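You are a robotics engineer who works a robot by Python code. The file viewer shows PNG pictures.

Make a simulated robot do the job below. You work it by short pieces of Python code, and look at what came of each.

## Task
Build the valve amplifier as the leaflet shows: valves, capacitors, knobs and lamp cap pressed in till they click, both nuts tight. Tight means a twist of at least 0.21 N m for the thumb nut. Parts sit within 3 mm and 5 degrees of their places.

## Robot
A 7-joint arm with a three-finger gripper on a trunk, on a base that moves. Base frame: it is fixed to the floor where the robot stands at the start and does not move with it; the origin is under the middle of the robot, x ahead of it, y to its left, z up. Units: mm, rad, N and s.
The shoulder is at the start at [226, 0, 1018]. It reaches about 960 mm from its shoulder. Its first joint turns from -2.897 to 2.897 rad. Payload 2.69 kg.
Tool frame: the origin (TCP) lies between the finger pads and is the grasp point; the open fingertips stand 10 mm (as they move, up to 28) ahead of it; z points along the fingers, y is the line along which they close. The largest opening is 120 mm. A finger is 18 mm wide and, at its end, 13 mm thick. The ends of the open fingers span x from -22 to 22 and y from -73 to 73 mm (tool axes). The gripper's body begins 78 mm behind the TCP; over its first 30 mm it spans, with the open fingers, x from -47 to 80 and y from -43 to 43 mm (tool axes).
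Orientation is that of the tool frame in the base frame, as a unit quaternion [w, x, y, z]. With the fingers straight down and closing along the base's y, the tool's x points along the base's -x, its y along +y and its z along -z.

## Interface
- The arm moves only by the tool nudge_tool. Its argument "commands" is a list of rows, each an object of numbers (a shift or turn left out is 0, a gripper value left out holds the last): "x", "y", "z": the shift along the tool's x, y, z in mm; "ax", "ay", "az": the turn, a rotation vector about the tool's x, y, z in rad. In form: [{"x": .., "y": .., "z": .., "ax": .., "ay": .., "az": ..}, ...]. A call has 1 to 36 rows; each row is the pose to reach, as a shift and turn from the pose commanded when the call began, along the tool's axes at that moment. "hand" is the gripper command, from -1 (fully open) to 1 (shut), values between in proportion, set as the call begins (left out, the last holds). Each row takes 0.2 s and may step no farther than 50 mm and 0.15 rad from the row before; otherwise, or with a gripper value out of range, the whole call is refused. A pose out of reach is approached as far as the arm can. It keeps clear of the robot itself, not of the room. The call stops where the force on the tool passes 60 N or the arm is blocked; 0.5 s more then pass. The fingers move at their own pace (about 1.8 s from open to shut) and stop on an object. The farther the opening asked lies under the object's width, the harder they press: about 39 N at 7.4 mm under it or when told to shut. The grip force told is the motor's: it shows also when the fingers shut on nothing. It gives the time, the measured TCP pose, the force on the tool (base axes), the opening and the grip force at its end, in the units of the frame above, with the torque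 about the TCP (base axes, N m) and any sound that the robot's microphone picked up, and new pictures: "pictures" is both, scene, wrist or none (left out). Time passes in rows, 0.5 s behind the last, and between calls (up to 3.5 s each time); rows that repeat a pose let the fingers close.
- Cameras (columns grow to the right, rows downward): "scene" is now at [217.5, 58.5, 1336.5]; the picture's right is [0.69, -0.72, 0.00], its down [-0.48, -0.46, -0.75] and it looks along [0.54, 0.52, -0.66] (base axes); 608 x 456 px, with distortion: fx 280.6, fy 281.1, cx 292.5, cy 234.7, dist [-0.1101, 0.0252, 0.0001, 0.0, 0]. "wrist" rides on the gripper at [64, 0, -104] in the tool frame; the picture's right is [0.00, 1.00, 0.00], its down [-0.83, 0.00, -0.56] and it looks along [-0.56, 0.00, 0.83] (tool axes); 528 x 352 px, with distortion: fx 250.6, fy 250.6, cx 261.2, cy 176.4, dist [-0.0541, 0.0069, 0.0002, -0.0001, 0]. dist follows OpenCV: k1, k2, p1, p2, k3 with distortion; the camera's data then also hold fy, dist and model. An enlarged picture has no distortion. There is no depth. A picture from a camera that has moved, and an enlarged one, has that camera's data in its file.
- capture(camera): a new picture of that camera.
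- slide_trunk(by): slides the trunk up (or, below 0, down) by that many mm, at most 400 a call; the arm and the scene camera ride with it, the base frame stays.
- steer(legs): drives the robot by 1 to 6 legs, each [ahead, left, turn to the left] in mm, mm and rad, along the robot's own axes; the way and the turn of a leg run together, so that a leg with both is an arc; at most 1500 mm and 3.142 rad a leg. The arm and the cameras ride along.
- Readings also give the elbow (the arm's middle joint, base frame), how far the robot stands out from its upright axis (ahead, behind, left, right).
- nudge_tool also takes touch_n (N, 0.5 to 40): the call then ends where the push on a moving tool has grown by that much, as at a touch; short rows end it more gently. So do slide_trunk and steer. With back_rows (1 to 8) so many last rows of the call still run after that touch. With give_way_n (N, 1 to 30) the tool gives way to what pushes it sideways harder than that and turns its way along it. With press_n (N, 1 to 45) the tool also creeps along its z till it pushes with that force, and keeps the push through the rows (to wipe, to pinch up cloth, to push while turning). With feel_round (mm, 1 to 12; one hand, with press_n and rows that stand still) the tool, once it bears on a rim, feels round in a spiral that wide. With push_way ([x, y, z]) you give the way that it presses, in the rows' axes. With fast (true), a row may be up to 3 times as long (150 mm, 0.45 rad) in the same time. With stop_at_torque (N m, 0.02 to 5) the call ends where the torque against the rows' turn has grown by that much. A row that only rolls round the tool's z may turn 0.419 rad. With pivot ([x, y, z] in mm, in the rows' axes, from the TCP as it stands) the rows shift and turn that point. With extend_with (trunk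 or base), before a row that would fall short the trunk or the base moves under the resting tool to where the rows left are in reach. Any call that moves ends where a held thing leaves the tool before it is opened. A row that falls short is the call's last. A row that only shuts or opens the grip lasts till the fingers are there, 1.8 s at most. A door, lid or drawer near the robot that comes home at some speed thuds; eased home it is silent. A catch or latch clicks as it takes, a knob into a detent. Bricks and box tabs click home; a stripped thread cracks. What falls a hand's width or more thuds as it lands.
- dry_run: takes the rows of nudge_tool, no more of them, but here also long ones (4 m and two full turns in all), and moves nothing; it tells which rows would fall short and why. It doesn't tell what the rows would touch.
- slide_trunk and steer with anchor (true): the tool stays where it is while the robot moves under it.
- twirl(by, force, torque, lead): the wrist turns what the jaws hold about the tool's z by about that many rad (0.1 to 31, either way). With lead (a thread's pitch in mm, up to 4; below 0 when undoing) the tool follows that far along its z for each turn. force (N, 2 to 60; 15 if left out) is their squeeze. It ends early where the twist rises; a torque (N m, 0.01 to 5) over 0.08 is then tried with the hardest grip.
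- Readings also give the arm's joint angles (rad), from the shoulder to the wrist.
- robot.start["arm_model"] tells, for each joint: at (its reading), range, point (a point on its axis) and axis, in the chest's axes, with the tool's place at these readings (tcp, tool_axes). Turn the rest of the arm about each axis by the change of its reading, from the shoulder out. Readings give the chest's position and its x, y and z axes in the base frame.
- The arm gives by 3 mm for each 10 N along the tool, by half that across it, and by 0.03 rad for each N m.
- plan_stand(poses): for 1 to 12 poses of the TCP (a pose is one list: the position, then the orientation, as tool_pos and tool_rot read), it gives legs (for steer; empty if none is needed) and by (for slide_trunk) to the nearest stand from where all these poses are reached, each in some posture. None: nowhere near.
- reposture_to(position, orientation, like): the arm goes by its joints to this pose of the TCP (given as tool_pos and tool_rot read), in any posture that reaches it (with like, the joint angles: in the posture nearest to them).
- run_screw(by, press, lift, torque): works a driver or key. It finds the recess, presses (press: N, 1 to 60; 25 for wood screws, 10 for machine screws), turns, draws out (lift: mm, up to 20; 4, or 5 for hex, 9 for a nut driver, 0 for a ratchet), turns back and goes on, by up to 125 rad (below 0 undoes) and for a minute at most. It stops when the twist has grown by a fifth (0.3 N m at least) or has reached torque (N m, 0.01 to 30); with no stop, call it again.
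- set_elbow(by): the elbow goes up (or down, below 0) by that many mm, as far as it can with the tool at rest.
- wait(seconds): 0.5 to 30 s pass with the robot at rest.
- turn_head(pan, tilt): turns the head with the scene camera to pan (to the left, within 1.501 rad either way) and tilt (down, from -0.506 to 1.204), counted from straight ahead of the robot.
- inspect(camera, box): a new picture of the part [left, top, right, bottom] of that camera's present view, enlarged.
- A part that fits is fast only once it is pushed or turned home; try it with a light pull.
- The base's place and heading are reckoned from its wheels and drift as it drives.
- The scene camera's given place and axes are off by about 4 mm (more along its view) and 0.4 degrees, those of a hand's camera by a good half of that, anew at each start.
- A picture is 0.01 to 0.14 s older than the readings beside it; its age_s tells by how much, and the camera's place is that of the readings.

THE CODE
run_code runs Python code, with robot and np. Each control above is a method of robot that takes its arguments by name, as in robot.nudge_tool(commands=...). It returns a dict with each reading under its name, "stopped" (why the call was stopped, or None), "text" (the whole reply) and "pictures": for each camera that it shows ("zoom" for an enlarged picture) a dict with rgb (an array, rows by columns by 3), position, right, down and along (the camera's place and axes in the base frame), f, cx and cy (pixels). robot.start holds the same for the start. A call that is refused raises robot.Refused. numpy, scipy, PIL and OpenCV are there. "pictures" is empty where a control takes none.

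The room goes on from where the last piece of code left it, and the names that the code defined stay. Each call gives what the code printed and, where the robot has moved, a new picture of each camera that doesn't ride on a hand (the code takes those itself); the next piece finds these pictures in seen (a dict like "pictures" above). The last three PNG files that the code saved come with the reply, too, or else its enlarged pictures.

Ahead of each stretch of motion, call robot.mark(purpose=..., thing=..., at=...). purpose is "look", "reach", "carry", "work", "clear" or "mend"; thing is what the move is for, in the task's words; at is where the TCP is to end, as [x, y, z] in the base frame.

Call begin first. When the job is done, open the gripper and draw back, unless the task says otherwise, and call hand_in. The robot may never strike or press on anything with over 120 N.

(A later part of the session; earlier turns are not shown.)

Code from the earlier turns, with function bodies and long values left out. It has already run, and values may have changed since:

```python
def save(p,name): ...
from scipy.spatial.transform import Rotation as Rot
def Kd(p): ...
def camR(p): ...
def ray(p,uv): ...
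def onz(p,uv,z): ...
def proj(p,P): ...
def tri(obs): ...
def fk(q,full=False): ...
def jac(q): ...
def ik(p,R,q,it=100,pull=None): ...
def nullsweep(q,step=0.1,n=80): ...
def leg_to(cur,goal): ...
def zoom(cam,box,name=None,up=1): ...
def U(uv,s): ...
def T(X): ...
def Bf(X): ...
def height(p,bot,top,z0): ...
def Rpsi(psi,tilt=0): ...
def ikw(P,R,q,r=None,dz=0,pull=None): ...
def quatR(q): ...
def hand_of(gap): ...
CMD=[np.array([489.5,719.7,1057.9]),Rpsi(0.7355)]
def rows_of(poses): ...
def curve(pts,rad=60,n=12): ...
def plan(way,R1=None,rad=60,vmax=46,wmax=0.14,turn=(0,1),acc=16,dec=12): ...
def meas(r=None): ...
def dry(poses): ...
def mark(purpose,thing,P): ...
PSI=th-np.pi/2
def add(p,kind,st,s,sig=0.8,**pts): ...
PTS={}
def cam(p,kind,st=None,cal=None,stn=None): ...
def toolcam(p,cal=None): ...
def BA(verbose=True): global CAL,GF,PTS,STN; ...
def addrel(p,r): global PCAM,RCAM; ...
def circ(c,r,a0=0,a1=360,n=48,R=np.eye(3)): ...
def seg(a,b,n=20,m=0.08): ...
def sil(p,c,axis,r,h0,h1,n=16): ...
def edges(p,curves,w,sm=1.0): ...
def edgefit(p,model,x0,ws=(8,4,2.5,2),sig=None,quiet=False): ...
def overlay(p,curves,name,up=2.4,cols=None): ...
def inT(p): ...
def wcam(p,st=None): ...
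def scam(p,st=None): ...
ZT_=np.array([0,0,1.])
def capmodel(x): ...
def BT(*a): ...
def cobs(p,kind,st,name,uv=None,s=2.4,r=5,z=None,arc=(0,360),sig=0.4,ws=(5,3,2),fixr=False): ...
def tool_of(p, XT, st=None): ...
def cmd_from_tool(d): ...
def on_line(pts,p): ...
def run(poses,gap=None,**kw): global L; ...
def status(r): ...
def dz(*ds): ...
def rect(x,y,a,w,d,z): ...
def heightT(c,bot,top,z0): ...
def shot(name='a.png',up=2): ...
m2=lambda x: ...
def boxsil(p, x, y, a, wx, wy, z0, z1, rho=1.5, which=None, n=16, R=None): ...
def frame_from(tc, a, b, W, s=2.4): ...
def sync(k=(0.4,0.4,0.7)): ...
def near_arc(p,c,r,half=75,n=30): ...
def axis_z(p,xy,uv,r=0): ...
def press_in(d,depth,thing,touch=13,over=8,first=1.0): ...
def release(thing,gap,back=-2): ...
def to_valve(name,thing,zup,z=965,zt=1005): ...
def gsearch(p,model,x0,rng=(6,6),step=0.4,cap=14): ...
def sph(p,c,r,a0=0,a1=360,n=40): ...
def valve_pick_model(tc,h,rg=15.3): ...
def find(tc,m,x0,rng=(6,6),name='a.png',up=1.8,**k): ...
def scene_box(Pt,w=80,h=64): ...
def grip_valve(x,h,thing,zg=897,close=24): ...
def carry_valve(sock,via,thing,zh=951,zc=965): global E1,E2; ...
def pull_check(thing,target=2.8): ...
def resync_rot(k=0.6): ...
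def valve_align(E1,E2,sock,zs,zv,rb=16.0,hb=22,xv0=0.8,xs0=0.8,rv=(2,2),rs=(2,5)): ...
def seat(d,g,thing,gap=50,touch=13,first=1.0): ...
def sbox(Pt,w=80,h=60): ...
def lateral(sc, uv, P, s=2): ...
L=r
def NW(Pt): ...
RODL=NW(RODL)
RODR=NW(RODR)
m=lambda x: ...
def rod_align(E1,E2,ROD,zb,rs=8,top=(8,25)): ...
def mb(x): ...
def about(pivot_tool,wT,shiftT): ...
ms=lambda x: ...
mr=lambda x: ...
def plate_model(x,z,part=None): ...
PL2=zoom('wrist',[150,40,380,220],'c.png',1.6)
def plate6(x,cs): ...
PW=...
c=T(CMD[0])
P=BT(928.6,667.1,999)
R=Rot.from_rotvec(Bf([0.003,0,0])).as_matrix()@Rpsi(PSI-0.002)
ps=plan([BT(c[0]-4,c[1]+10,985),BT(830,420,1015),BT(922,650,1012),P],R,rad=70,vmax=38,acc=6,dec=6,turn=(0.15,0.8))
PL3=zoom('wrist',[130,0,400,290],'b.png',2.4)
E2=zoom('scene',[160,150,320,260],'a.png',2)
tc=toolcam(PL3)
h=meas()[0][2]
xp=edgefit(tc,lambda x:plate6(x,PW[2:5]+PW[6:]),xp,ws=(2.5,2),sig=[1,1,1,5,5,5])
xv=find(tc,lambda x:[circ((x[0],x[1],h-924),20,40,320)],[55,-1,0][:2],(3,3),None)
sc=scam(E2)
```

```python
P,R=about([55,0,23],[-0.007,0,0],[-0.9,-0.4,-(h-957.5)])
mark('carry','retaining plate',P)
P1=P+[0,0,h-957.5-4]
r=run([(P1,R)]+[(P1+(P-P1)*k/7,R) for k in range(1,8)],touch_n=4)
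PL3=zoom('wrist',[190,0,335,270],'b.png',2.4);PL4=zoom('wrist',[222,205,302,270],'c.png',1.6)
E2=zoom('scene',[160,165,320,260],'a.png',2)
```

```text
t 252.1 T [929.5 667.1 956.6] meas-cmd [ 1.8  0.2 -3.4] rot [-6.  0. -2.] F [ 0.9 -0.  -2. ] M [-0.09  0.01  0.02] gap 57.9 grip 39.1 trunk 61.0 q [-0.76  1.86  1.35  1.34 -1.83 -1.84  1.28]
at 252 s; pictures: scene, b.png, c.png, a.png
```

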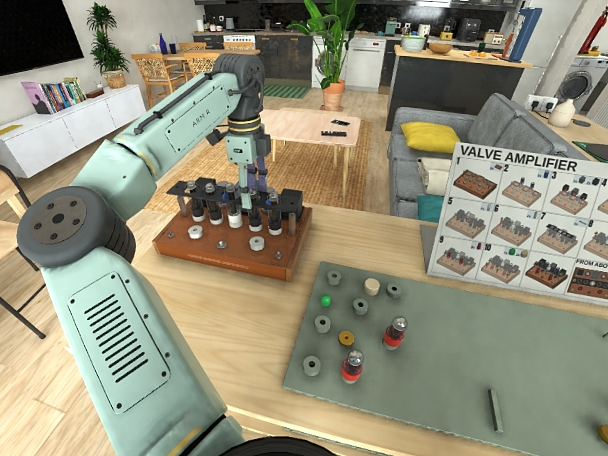

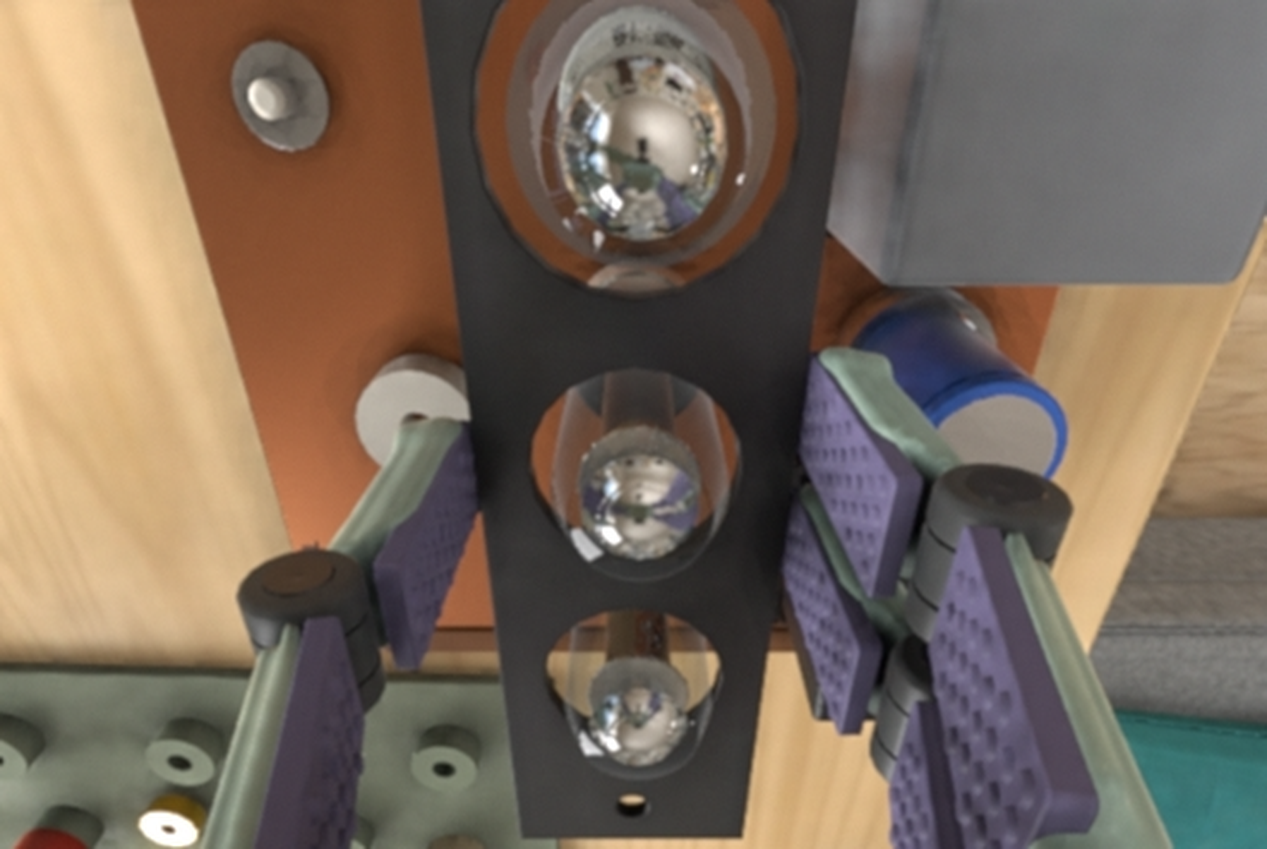

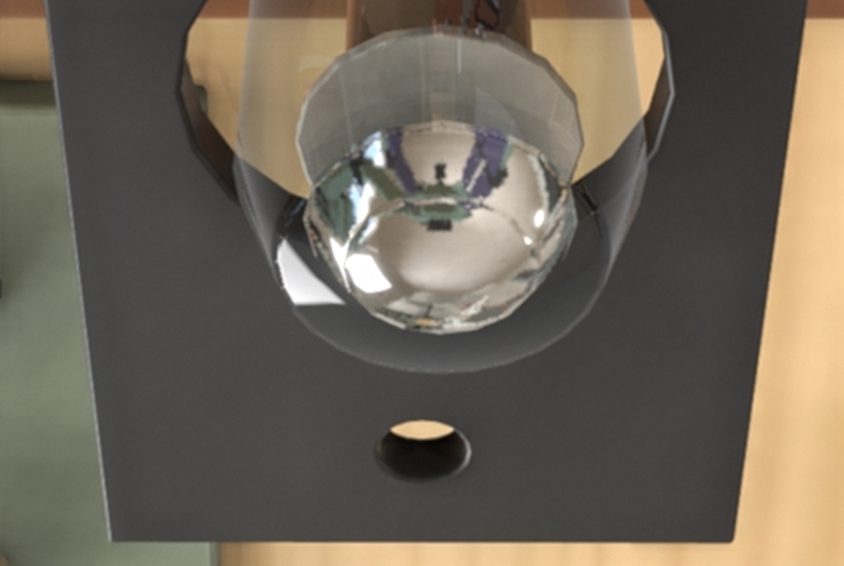

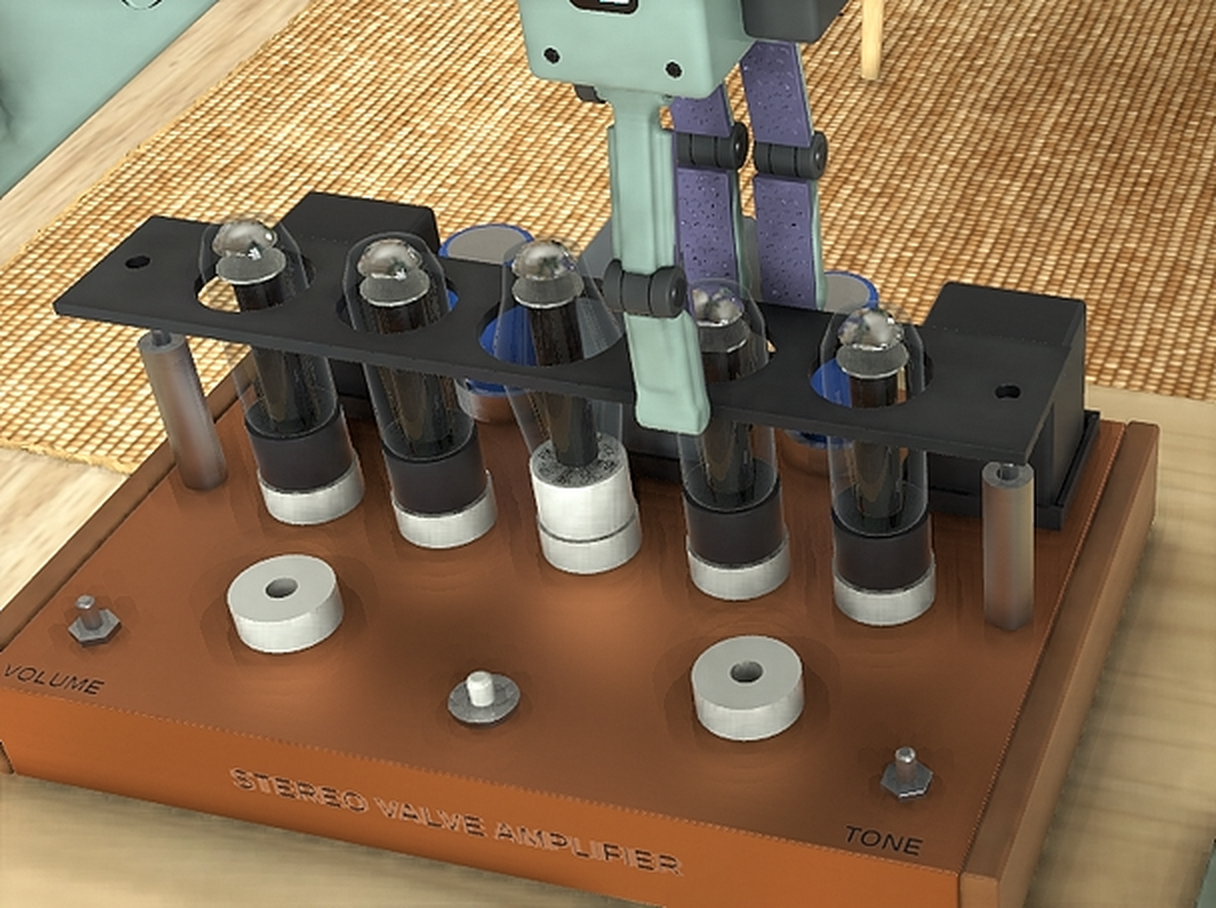

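```python
def plate_offsets(zt,show=True,zr=(852,900),rr=8):
    rows=[];rhs=[]
    for k,(ROD,sg) in enumerate(((RODL,1),(RODR,-1))):
        E=zoom('scene',sbox([ROD[0],ROD[1],908],56,42));sc=scam(E)
        ma=lambda x:sil(sc,(ROD[0],x[1],0),ZT_,rr,*zr,n=24);xa=find(sc,ma,[0,ROD[1]],(0,4),None,sig=[0.01,9],quiet=True)
        mh=lambda x:[circ((ROD[0],x[0],x[1]),3.75)];xh=find(sc,mh,[xa[1],zt],(4,5),None,quiet=True)
        if show: overlay(sc,ma(xa)+mh(xh),'ab'[k]+'.png',1.5)
        u=ROD[:2]-sc['position'][:2];u/=np.linalg.norm(u);n=np.array([-u[1],u[0]]);a=(xa[1]-xh[0])*n[1];print('lateral',round(a,2),n,'hole z',round(xh[1],1))
        rows.append([n[0],n[1],-sg*148*n[0]/1000]);rhs.append(a)
    return rows,rhs
h=meas()[0][2];rows,rhs=plate_offsets(h-20.7)
tc=toolcam(PL3);xp=edgefit(tc,lambda x:plate6(x,PW[:5]+[circ((54,0,0),23,80,280)]),xp,ws=(2.5,2),sig=[1,1,1,5,5,5]);ov=plate6(xp,PW[:5])
for xh_,m in ((54,lambda x:[circ((x[0],x[1],h-924),20,50,130),circ((x[0],x[1],h-924),20,230,310)]),(0,lambda x:sil(tc,(x[0],x[1],0),ZT_,15.3,h-944,h-928)),(-51,lambda x:sil(tc,(x[0],x[1],0),ZT_,15.3,h-944,h-928))):
    hc=plate6(xp,[np.array([[xh_,0,0.]])])[0][0];xv=find(tc,m,hc[:2],(0.4,3),None,sig=[0.3,5]);print(xh_,'dy',xv[1]-hc[1]);ov+=m(xv)
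overlay(tc,ov,'c.png',1.8)
```

```text
lateral 0.37 [-0.65  0.76] hole z 934.2
lateral -0.17 [-0.26  0.97] hole z 934.6
   fit [ 1.97  0.04 20.58  6.83  2.19 -2.31] inl 145/148 med 0.24
   fit [54.92  1.62] inl 49/96 med 0.16
54 dy 1.7095220874834092
   fit [3.01 0.72] inl 32/32 med 0.06
0 dy 0.6794290701823094
   fit [-49.07   1.16] inl 20/32 med 0.41
-51 dy 0.9998452026967932
at 252 s; pictures: a.png, b.png, c.png
```

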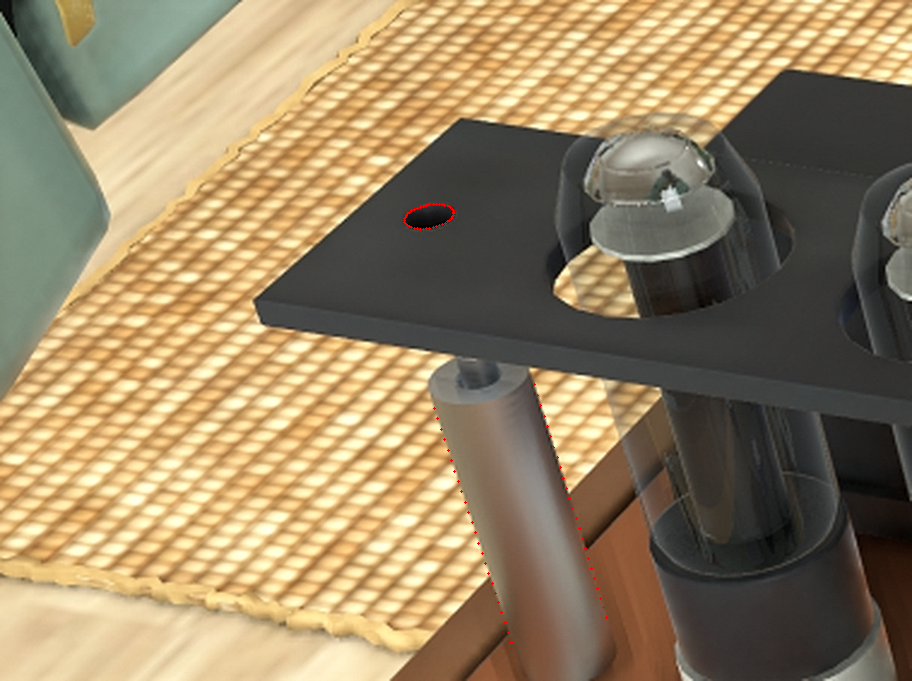

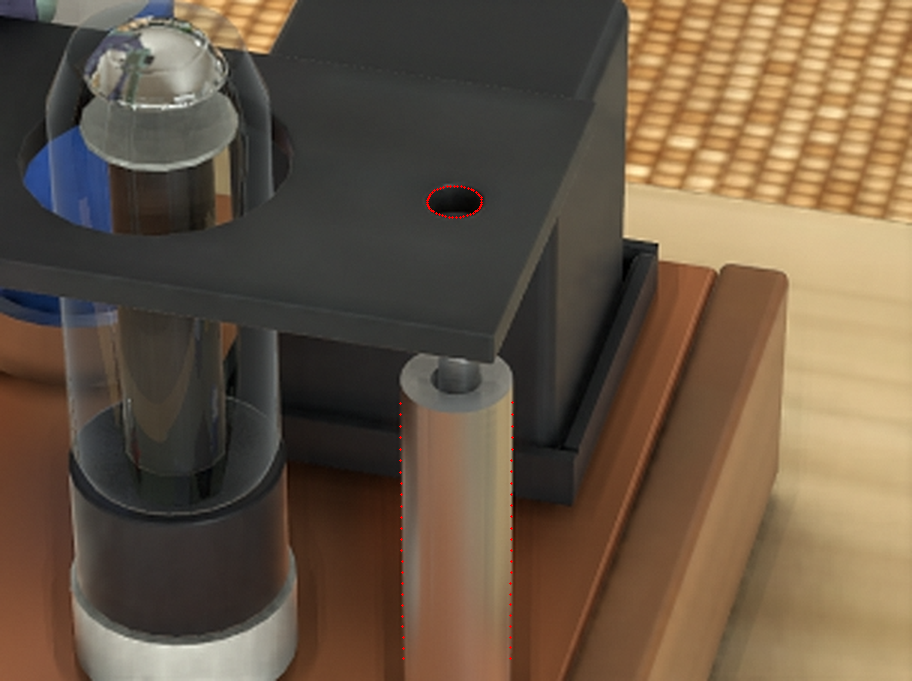

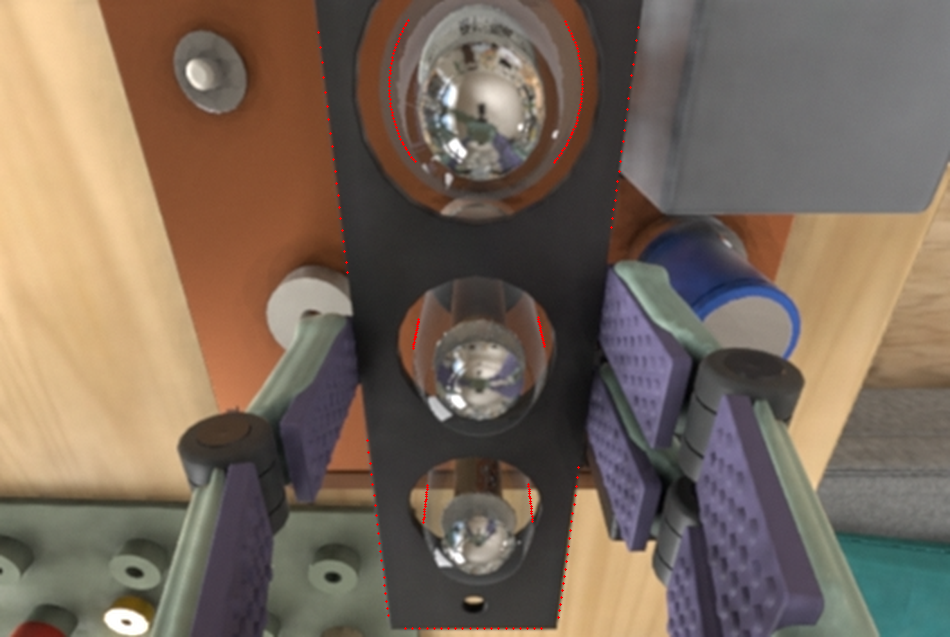

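```python
P,R=about([55,0,23],[0.002,0,0.005],[0.4,0.15,-0.5])
mark('carry','retaining plate',P-[0,0,26])
r=run([(P,R),(P,R)]+[(P-[0,0,d],R) for d in (2,4,6,8,11,14)],touch_n=2.5)
h=meas()[0][2];rows,rhs=plate_offsets(h-21.5,zr=(852,885))
PL3=zoom('wrist',[190,0,335,270],'c.png',2.4)
```

```text
t 254.1 T [928.6 666.5 943. ] meas-cmd [ 0.3 -0.5 -2.4] rot [-2.  2.  1.] F [-0.1 -0.3 -0.8] M [-0.09  0.04 -0.02] gap 57.9 grip 39.3 trunk 61.0 q [-0.76  1.84  1.36  1.36 -1.81 -1.83  1.26]
lateral 0.99 [-0.65  0.76] hole z 922.6
lateral 1.19 [-0.26  0.97] hole z 922.8
at 254 s; pictures: scene, a.png, b.png, c.png
```

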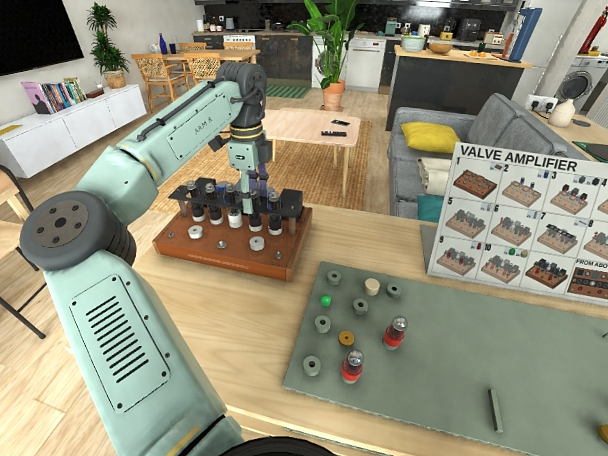

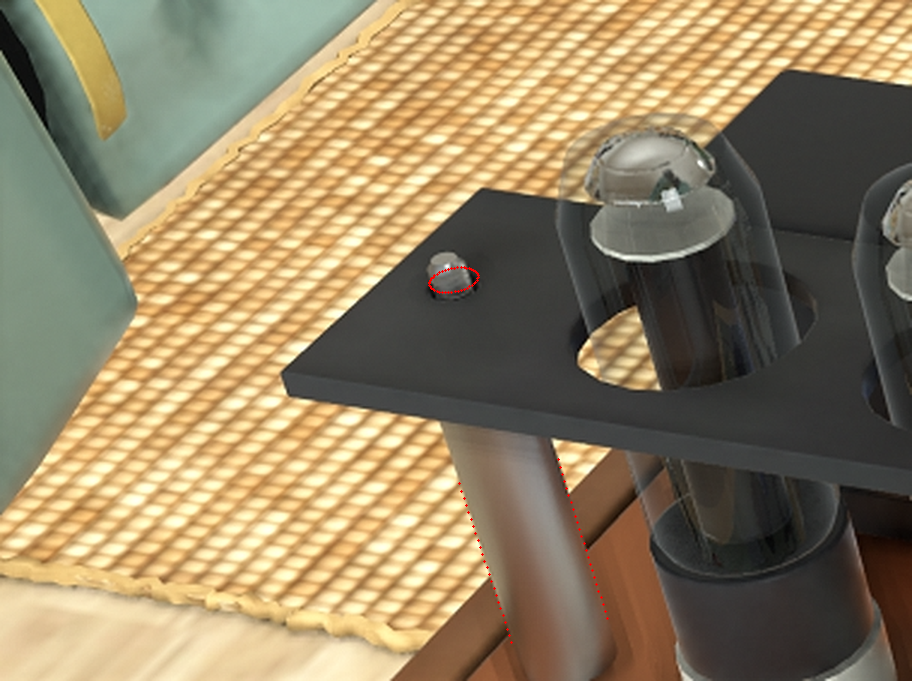

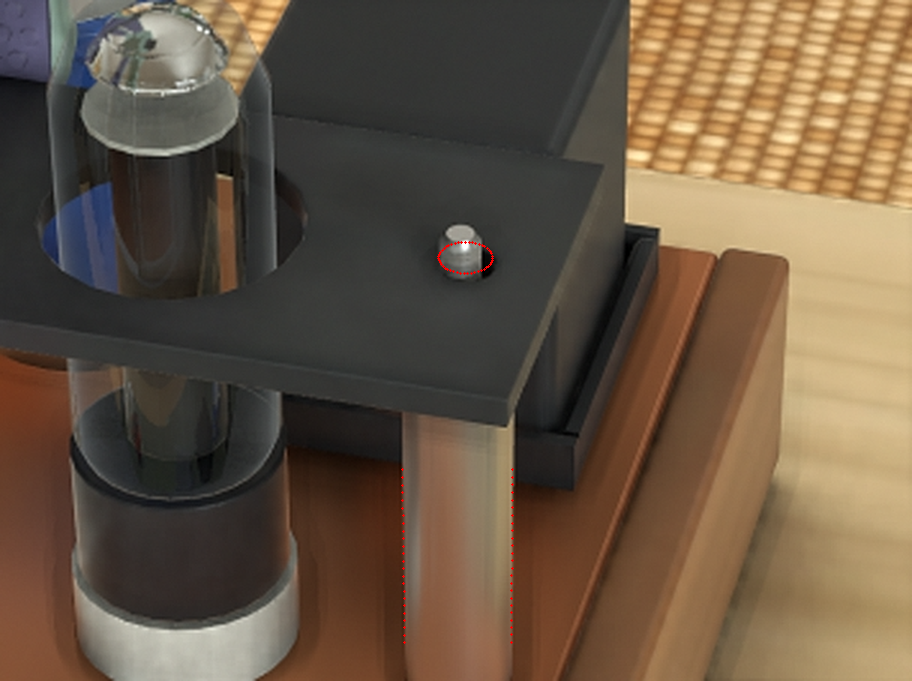

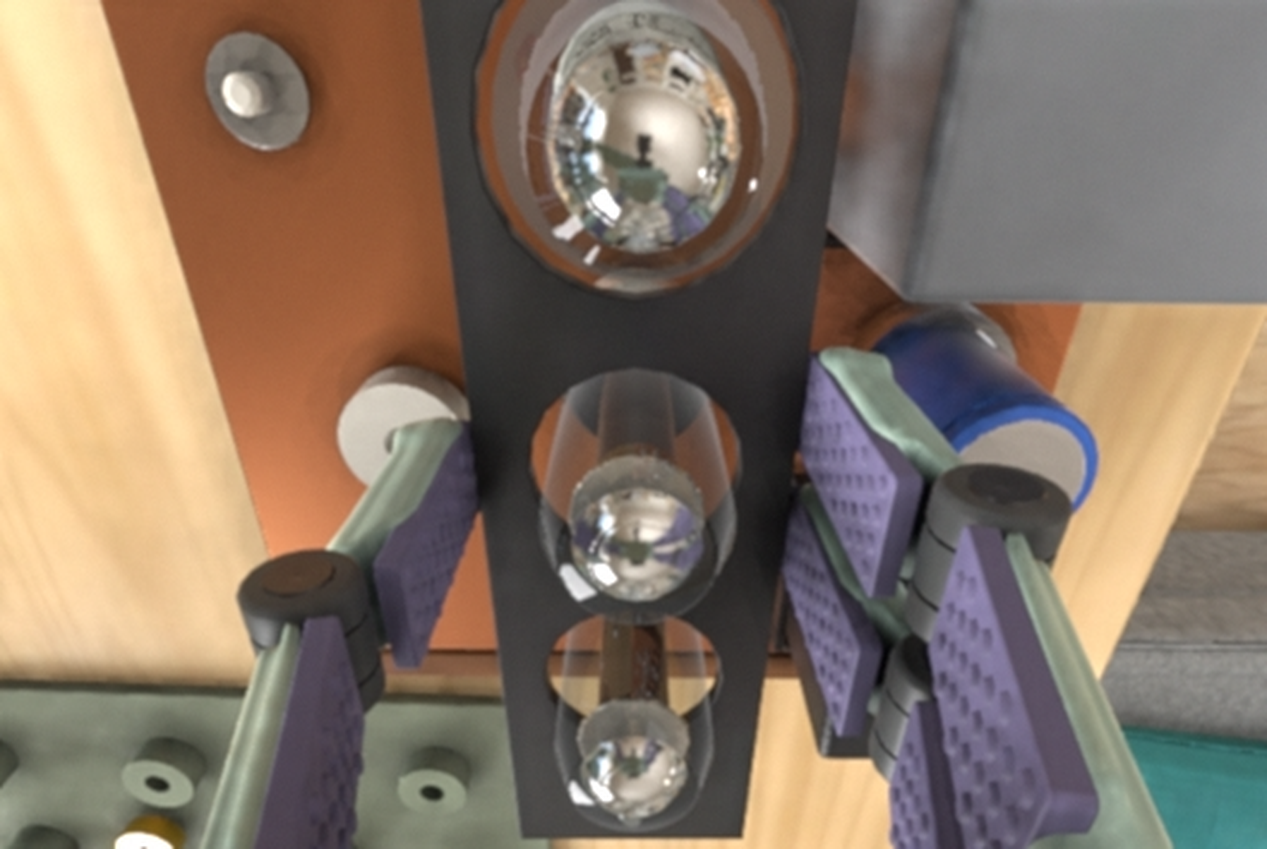

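```python
P=CMD[0]+BT(0,1.1,0);R=CMD[1]
r=run([(P,R),(P,R)]+[(P-[0,0,d],R) for d in (2,4,6,8,10,12,14,16,18)],touch_n=3.5)
E2=zoom('scene',sbox([RODL[0],RODL[1],905],56,42),'a.png',1.5);E3=zoom('scene',sbox([RODR[0],RODR[1],905],56,42),'b.png',1.5)
```

```text
t 256.7 T [929.9 668.1 931. ] meas-cmd [1.6 0.  0. ] rot [-2. -1.  1.] F [-0.1 -0.1  0.6] M [-0.03 -0.02  0.01] gap 57.9 grip 38.9 trunk 58.0 q [-0.77  1.83  1.38  1.38 -1.8  -1.8   1.26]
  >> stopped in row 11: the force on the tool changed by as much as was asked; the commanded pose now lies on the row's line, as far along as the tool got
at 257 s; pictures: scene, a.png, b.png
```

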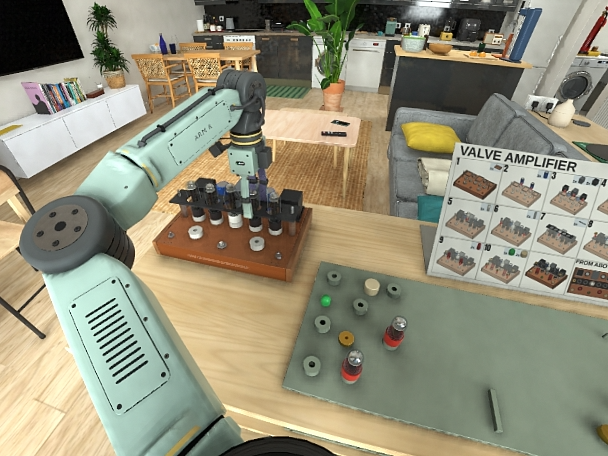

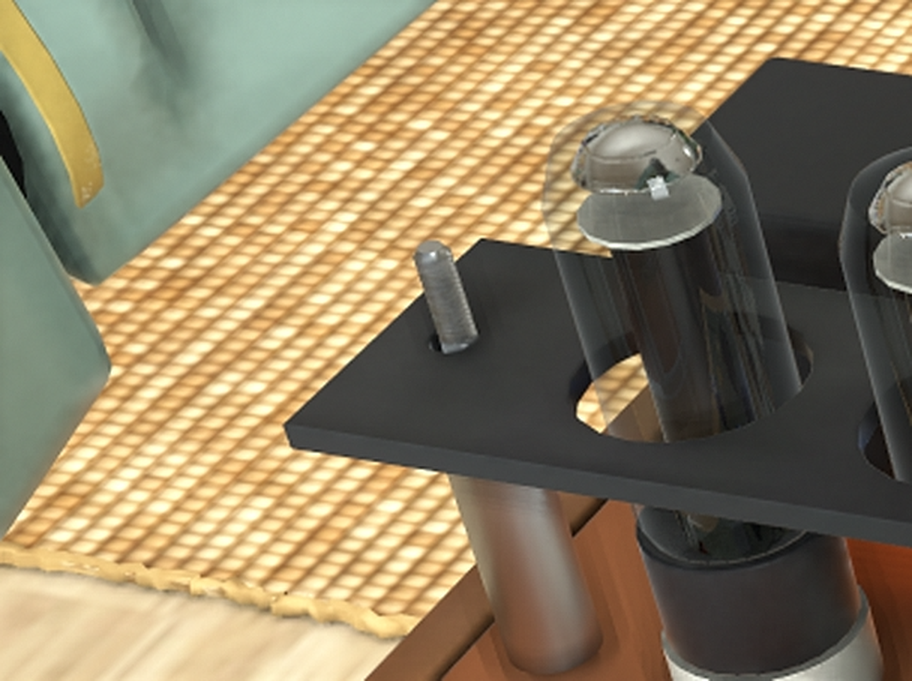

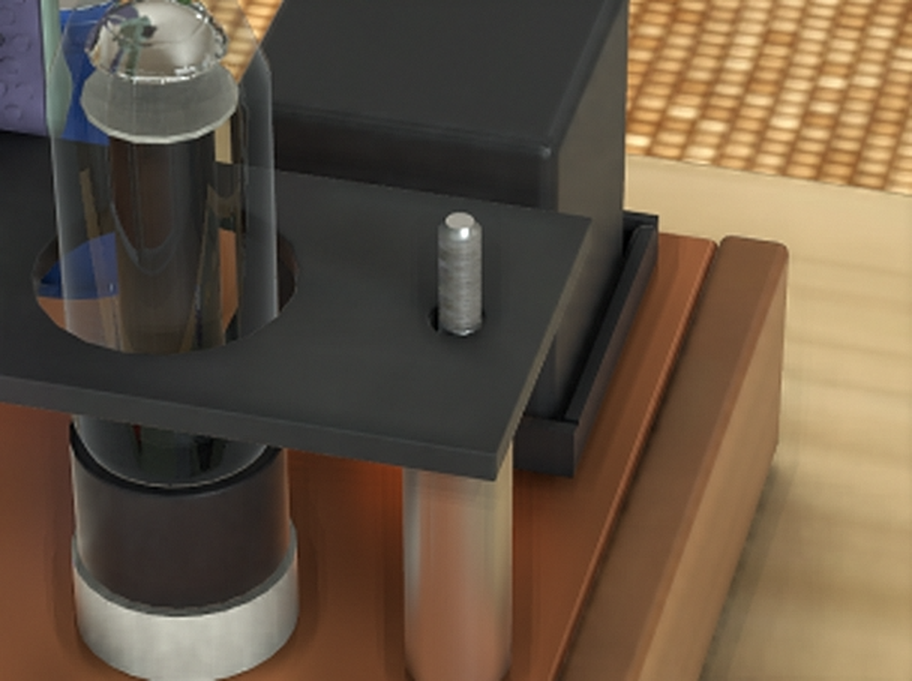

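```python
release('retaining plate',70)
E2=zoom('scene',[160,165,320,260],'c.png',1.6)
c=T(CMD[0]);s=T(PTS['nutR']);P=BT(s[0],s[1],885)
up=plan([BT(c[0],c[1],1008),BT(800,380,990),BT(s[0]+5,s[1]+30,915),P],Rpsi(PSI+0.004),rad=40);print(len(up));dry(up)
mark('reach','thumb nut',P)
r=run(up);sync()
p=zoom('wrist',[200,70,325,170],'a.png',2.4);addrel(p,L);tc=toolcam(p);h=CMD[0][2]
def poly(c,R,a,n=12,k=5):
    V=[np.array(c,float)+[R*np.cos(a+2*np.pi*i/n),R*np.sin(a+2*np.pi*i/n),0] for i in range(n)]
    return [seg(V[i],V[(i+1)%n],k,0.18) for i in range(n)]
xh=find(tc,lambda x:[circ((x[0],x[1],h-823),x[2])],[0,0,3.2],(6,6),None)
```

```text
t 257.3 T [929.9 668.  930.9] meas-cmd [ 1.5 -0.1 -0.1] rot [-2. -1.  1.] F [ 0.4 -0.   0.1] M [0.02 0.01 0.01] gap 69.7 grip 0.0 trunk 58.0 q [-0.77  1.83  1.38  1.38 -1.8  -1.8   1.26]
21
every row is in reach
t 262.0 T [631.2  -7.  888.9] meas-cmd [-1.3 -1.   3.9] rot [-3.  1. -0.] F [-0.2 -0.2  0.5] M [ 0.02 -0.01 -0.01] gap 69.7 grip 0.0 trunk 58.0 q [ 0.56  1.9   1.48  1.71 -1.91 -1.61 -0.37]
   fit [ 1.37 -0.83  3.29] inl 48/48 med 0.11
at 262 s; pictures: scene, c.png, a.png
```

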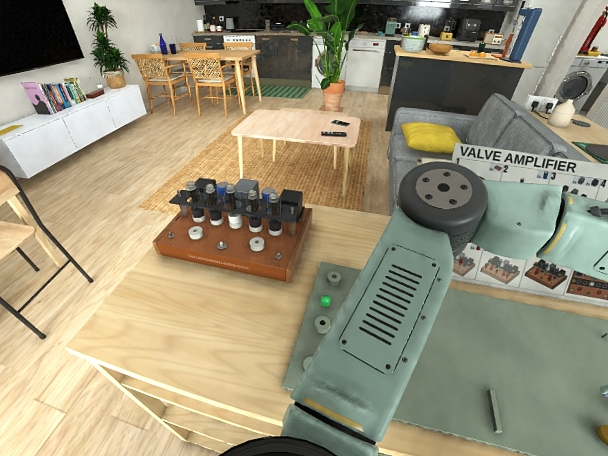

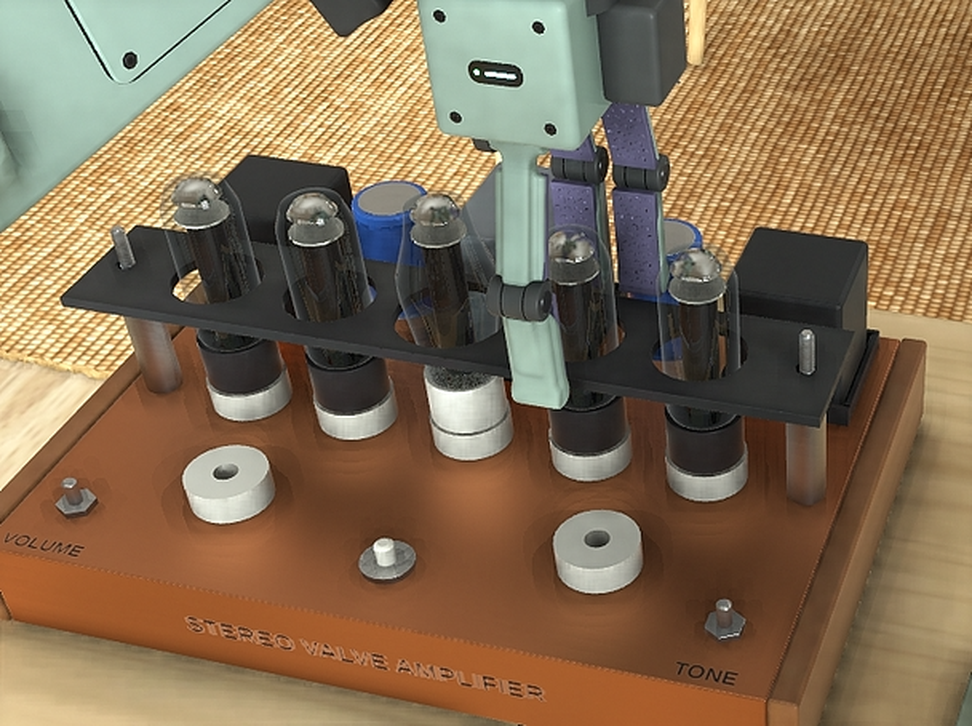

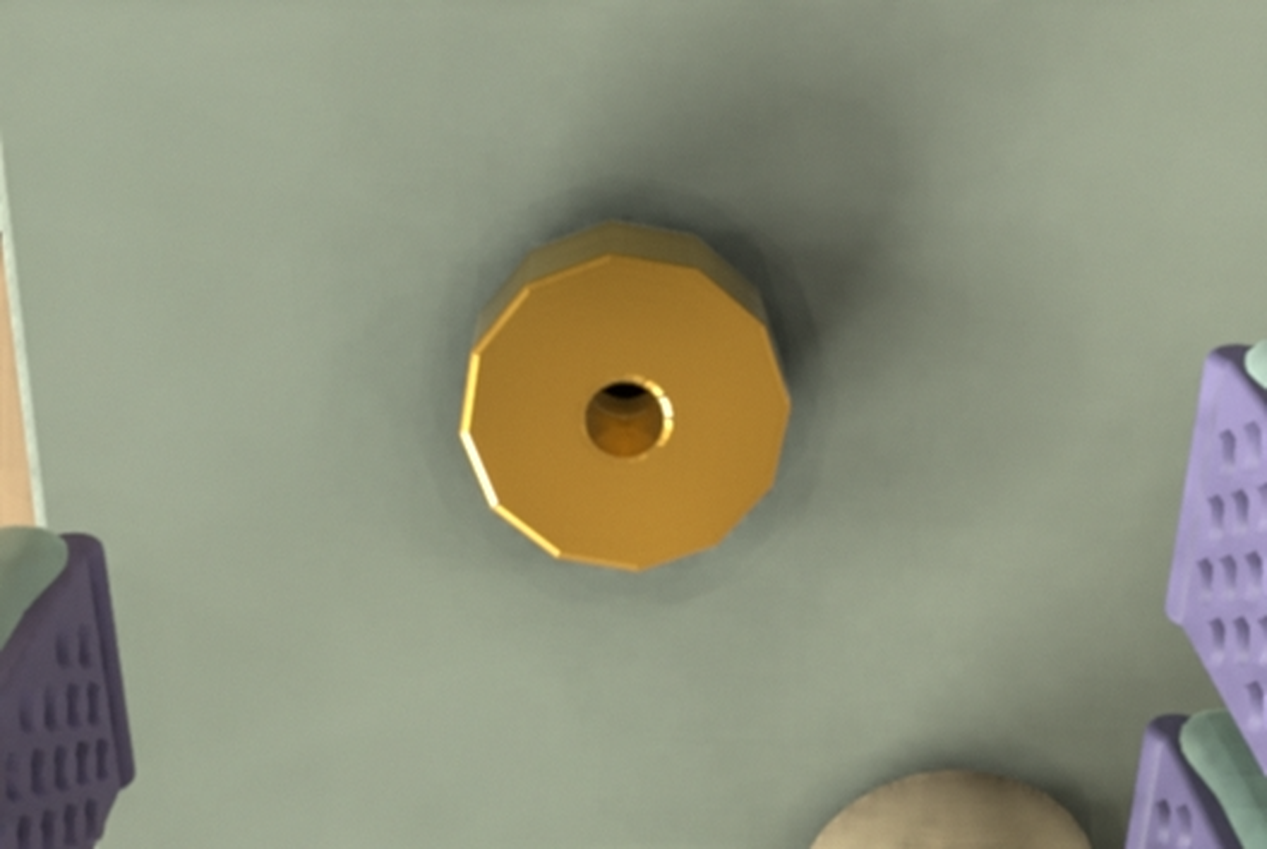

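```python
def nut_from(tc,uvs,z,s=2.4):
    Q=np.array([onz(tc,U(uv,s),z) for uv in uvs]);c=Q.mean(0);w=(Q[:,0]-c[0])+1j*(Q[:,1]-c[1]);return c,np.abs(w).mean(),np.angle((w**12).mean())/12
c,Rn,an=nut_from(tc,[(611,253),(700,266),(767,323),(790,405),(775,486),(717,547),(638,570),(557,557),(492,506),(461,434),(471,354),(527,288)],h-822.5);print(c,Rn,np.degrees(an))
def flat_turn(an):
    t=an+np.pi/12;return (t+np.pi/12)%(np.pi/6)-np.pi/12
t=flat_turn(an);print(np.degrees(t))
R=CMD[1]@Rot.from_rotvec([0,0,t]).as_matrix();P=cmd_from_tool([c[0],c[1],h-841.5])-R@np.array([0.4,0.3,0]);mark('reach','thumb nut',P)
run(plan([P+[0,0,18],P],R,rad=15,vmax=18,dec=5,turn=(0,0.7)),gap=44)
run(dz(0,0),gap=15)
G=zoom('wrist',[200,90,325,190],'a.png',2.4)
```

```text
[ 1.28 -0.74 65.23] 14.005318176246602 -5.397106639701513
9.602893360298484
t 263.3 T [632.   -5.2 841.9] meas-cmd [1.2 0.3 0.4] rot [-4.  3.  5.] F [-0.6  0.3  0.4] M [ 0.05 -0.02 -0.02] gap 43.5 grip 0.1 trunk 58.0 q [ 0.56  1.82  1.52  1.76 -1.82 -1.57 -0.24]
t 264.5 T [632.   -5.3 842. ] meas-cmd [1.1 0.2 0.5] rot [-4.  3.  5.] F [-0.1  0.  -0.1] M [-0.03 -0.02 -0.05] gap 26.8 grip 38.8 trunk 58.0 q [ 0.56  1.82  1.52  1.76 -1.82 -1.57 -0.24]
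at 265 s; pictures: scene, a.png
```

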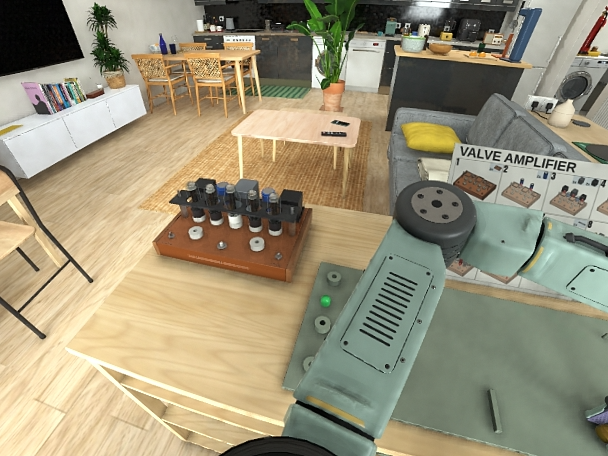

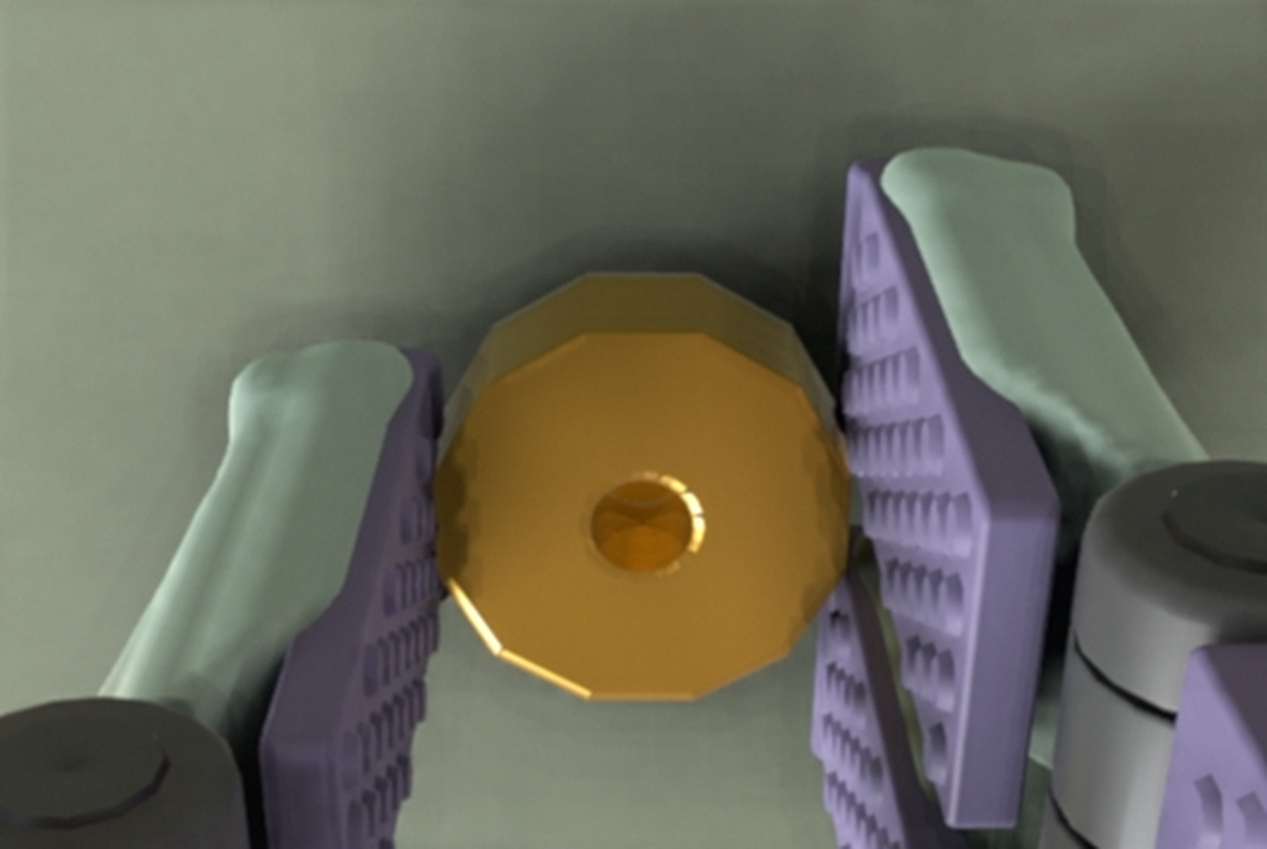

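```python
tg=toolcam(G);uvs=[(585,335),(703,334),(797,388),(850,474),(848,574),(790,655),(694,700),(590,699),(496,653),(438,570),(437,473),(488,386)]
for z in (18.5,19.5,20.5): print(z,nut_from(tg,uvs,z))
c,Rn,an=nut_from(tg,uvs,19.5);k=14.0/Rn;NC=tg['position']+(c-tg['position'])*k;print('nut top in tool',NC)
c=T(CMD[0]);P=BT(RODR[0],RODR[1]-21,964)
ps=plan([BT(c[0]+2,c[1]+5,905),BT(790,300,975),BT(RODR[0]-10,RODR[1]-45,972),P],Rpsi(PSI+0.004),rad=50,dec=8,turn=(0.1,0.8));print(len(ps))
mark('carry','thumb nut',P);run(ps)
E1=zoom('wrist',[190,40,335,190],'a.png',2.4);addrel(E1,L)
E2=zoom('scene',sbox(RODR,60,45),'b.png',1.5)
```

```text
18.5 (array([-0.11,  0.55, 18.5 ]), np.float64(14.004513642024113), np.float64(0.25744881341302117))
19.5 (array([-0.64,  0.56, 19.5 ]), np.float64(14.118031121815136), np.float64(0.25744881341302117))
20.5 (array([-1.17,  0.57, 20.5 ]), np.float64(14.231548601606162), np.float64(0.2574488134130212))
nut top in tool [-0.09  0.55 18.46]
19
t 268.6 T [930.9 553.3 960.4] meas-cmd [ 2.3  0.2 -3.6] rot [-4. -1. -0.] F [ 0.4 -0.9 -0.6] M [ 0.    0.   -0.01] gap 26.8 grip 39.1 trunk 58.0 q [-0.63  1.85  1.3   1.48 -1.84 -1.86  0.99]
at 269 s; pictures: scene, a.png, b.png
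```

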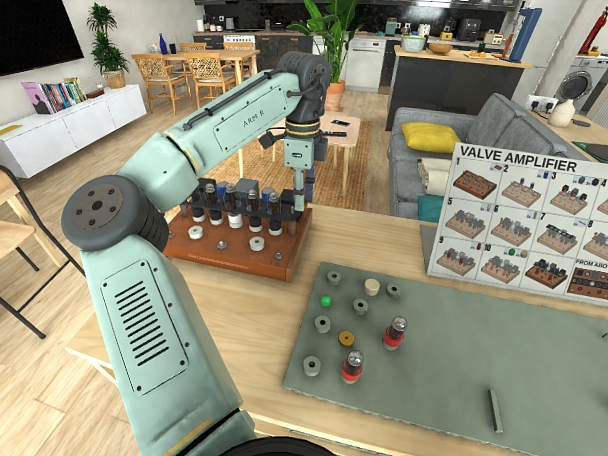

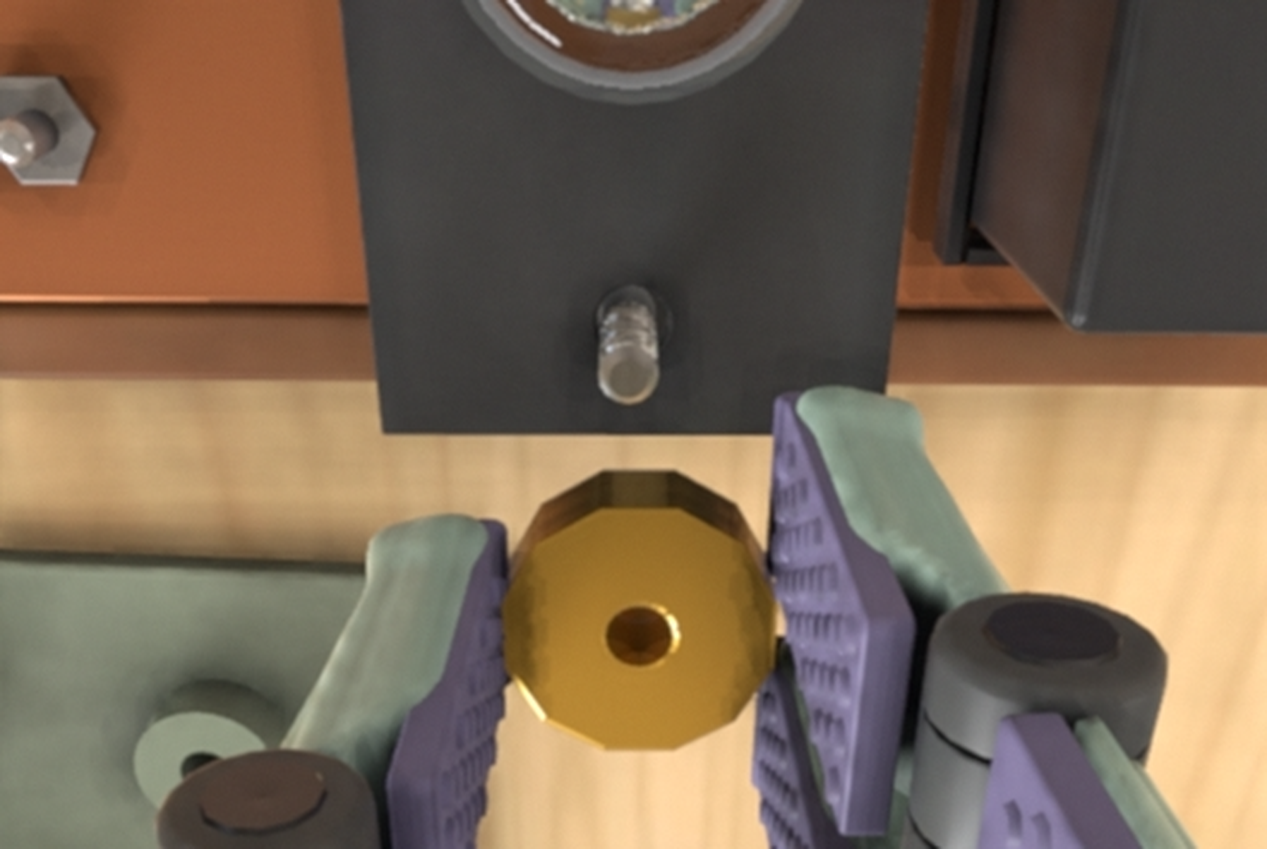

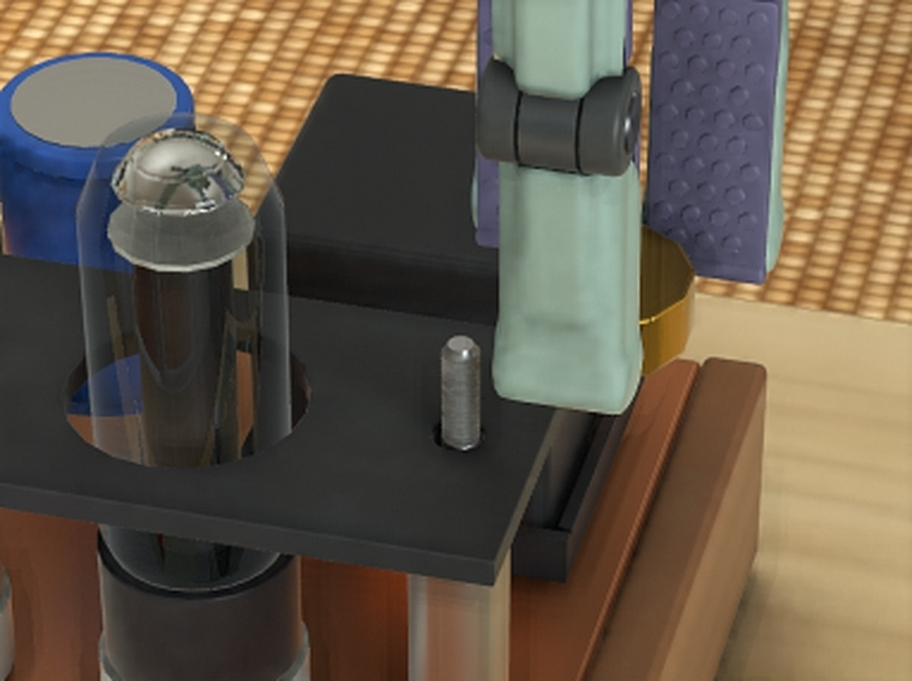

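```python
tc=toolcam(E1)
def pe(x,x0,x1,end=None):
    cs=[seg((x0,-28.8,0),(x1,-28.8,0)),seg((x0,28.8,0),(x1,28.8,0))]
    if end is not None: cs.append(seg((end[0],end[1],0),(end[0],end[2],0)))
    return plate6([x[0],x[1],x[2],0,0,x[3]],cs)
xe=find(tc,lambda x:pe(x,-6,25,(-13,-28,14)),[20,0,51.5,0],(5,3),None,sig=[9,9,3,10])
zt=xe[2]-17.5;xr=edgefit(tc,lambda x:[circ((x[0],x[1],zt),2.0)],onz(tc,U((629,380),2.4),zt)[:2],ws=(2,1.5));print('rod',xr,zt,'rel. plate',xr-xe[:2])
overlay(tc,pe(xe,-6,25,(-13,-28,14))+[circ((*xr,zt),2)],'c.png',1.6)
d=xr-NC[:2];P=cmd_from_tool([d[0],d[1],0]);mark('carry','thumb nut',P)
r=run([(CMD[0]+(P-CMD[0])*k+[0,0,z],CMD[1]) for k,z in ((0.12,2),(0.45,3),(0.8,3),(0.96,2),(1,0.5))])
E1=zoom('wrist',[190,40,335,190],'a.png',2.4);tc=toolcam(E1)
E2=zoom('scene',sbox(RODR,60,45),'b.png',1.5)
```

```text
fit [21.9  -0.47 50.68 -2.37] inl 60/60 med 0.05
   fit [21.07 -0.77] inl 33/48 med 0.19
rod [21.07 -0.77] 33.18469173576559 rel. plate [-0.83 -0.3 ]
t 269.9 T [928.3 574.7 961.9] meas-cmd [ 1.1  0.5 -2.6] rot [-4. -1. -0.] F [ 0.1 -0.2 -0.1] M [ 0.06 -0.01 -0.01] gap 26.8 grip 38.6 trunk 58.0 q [-0.66  1.85  1.3   1.48 -1.84 -1.86  1.03]
at 270 s; pictures: scene, c.png, a.png, b.png
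```

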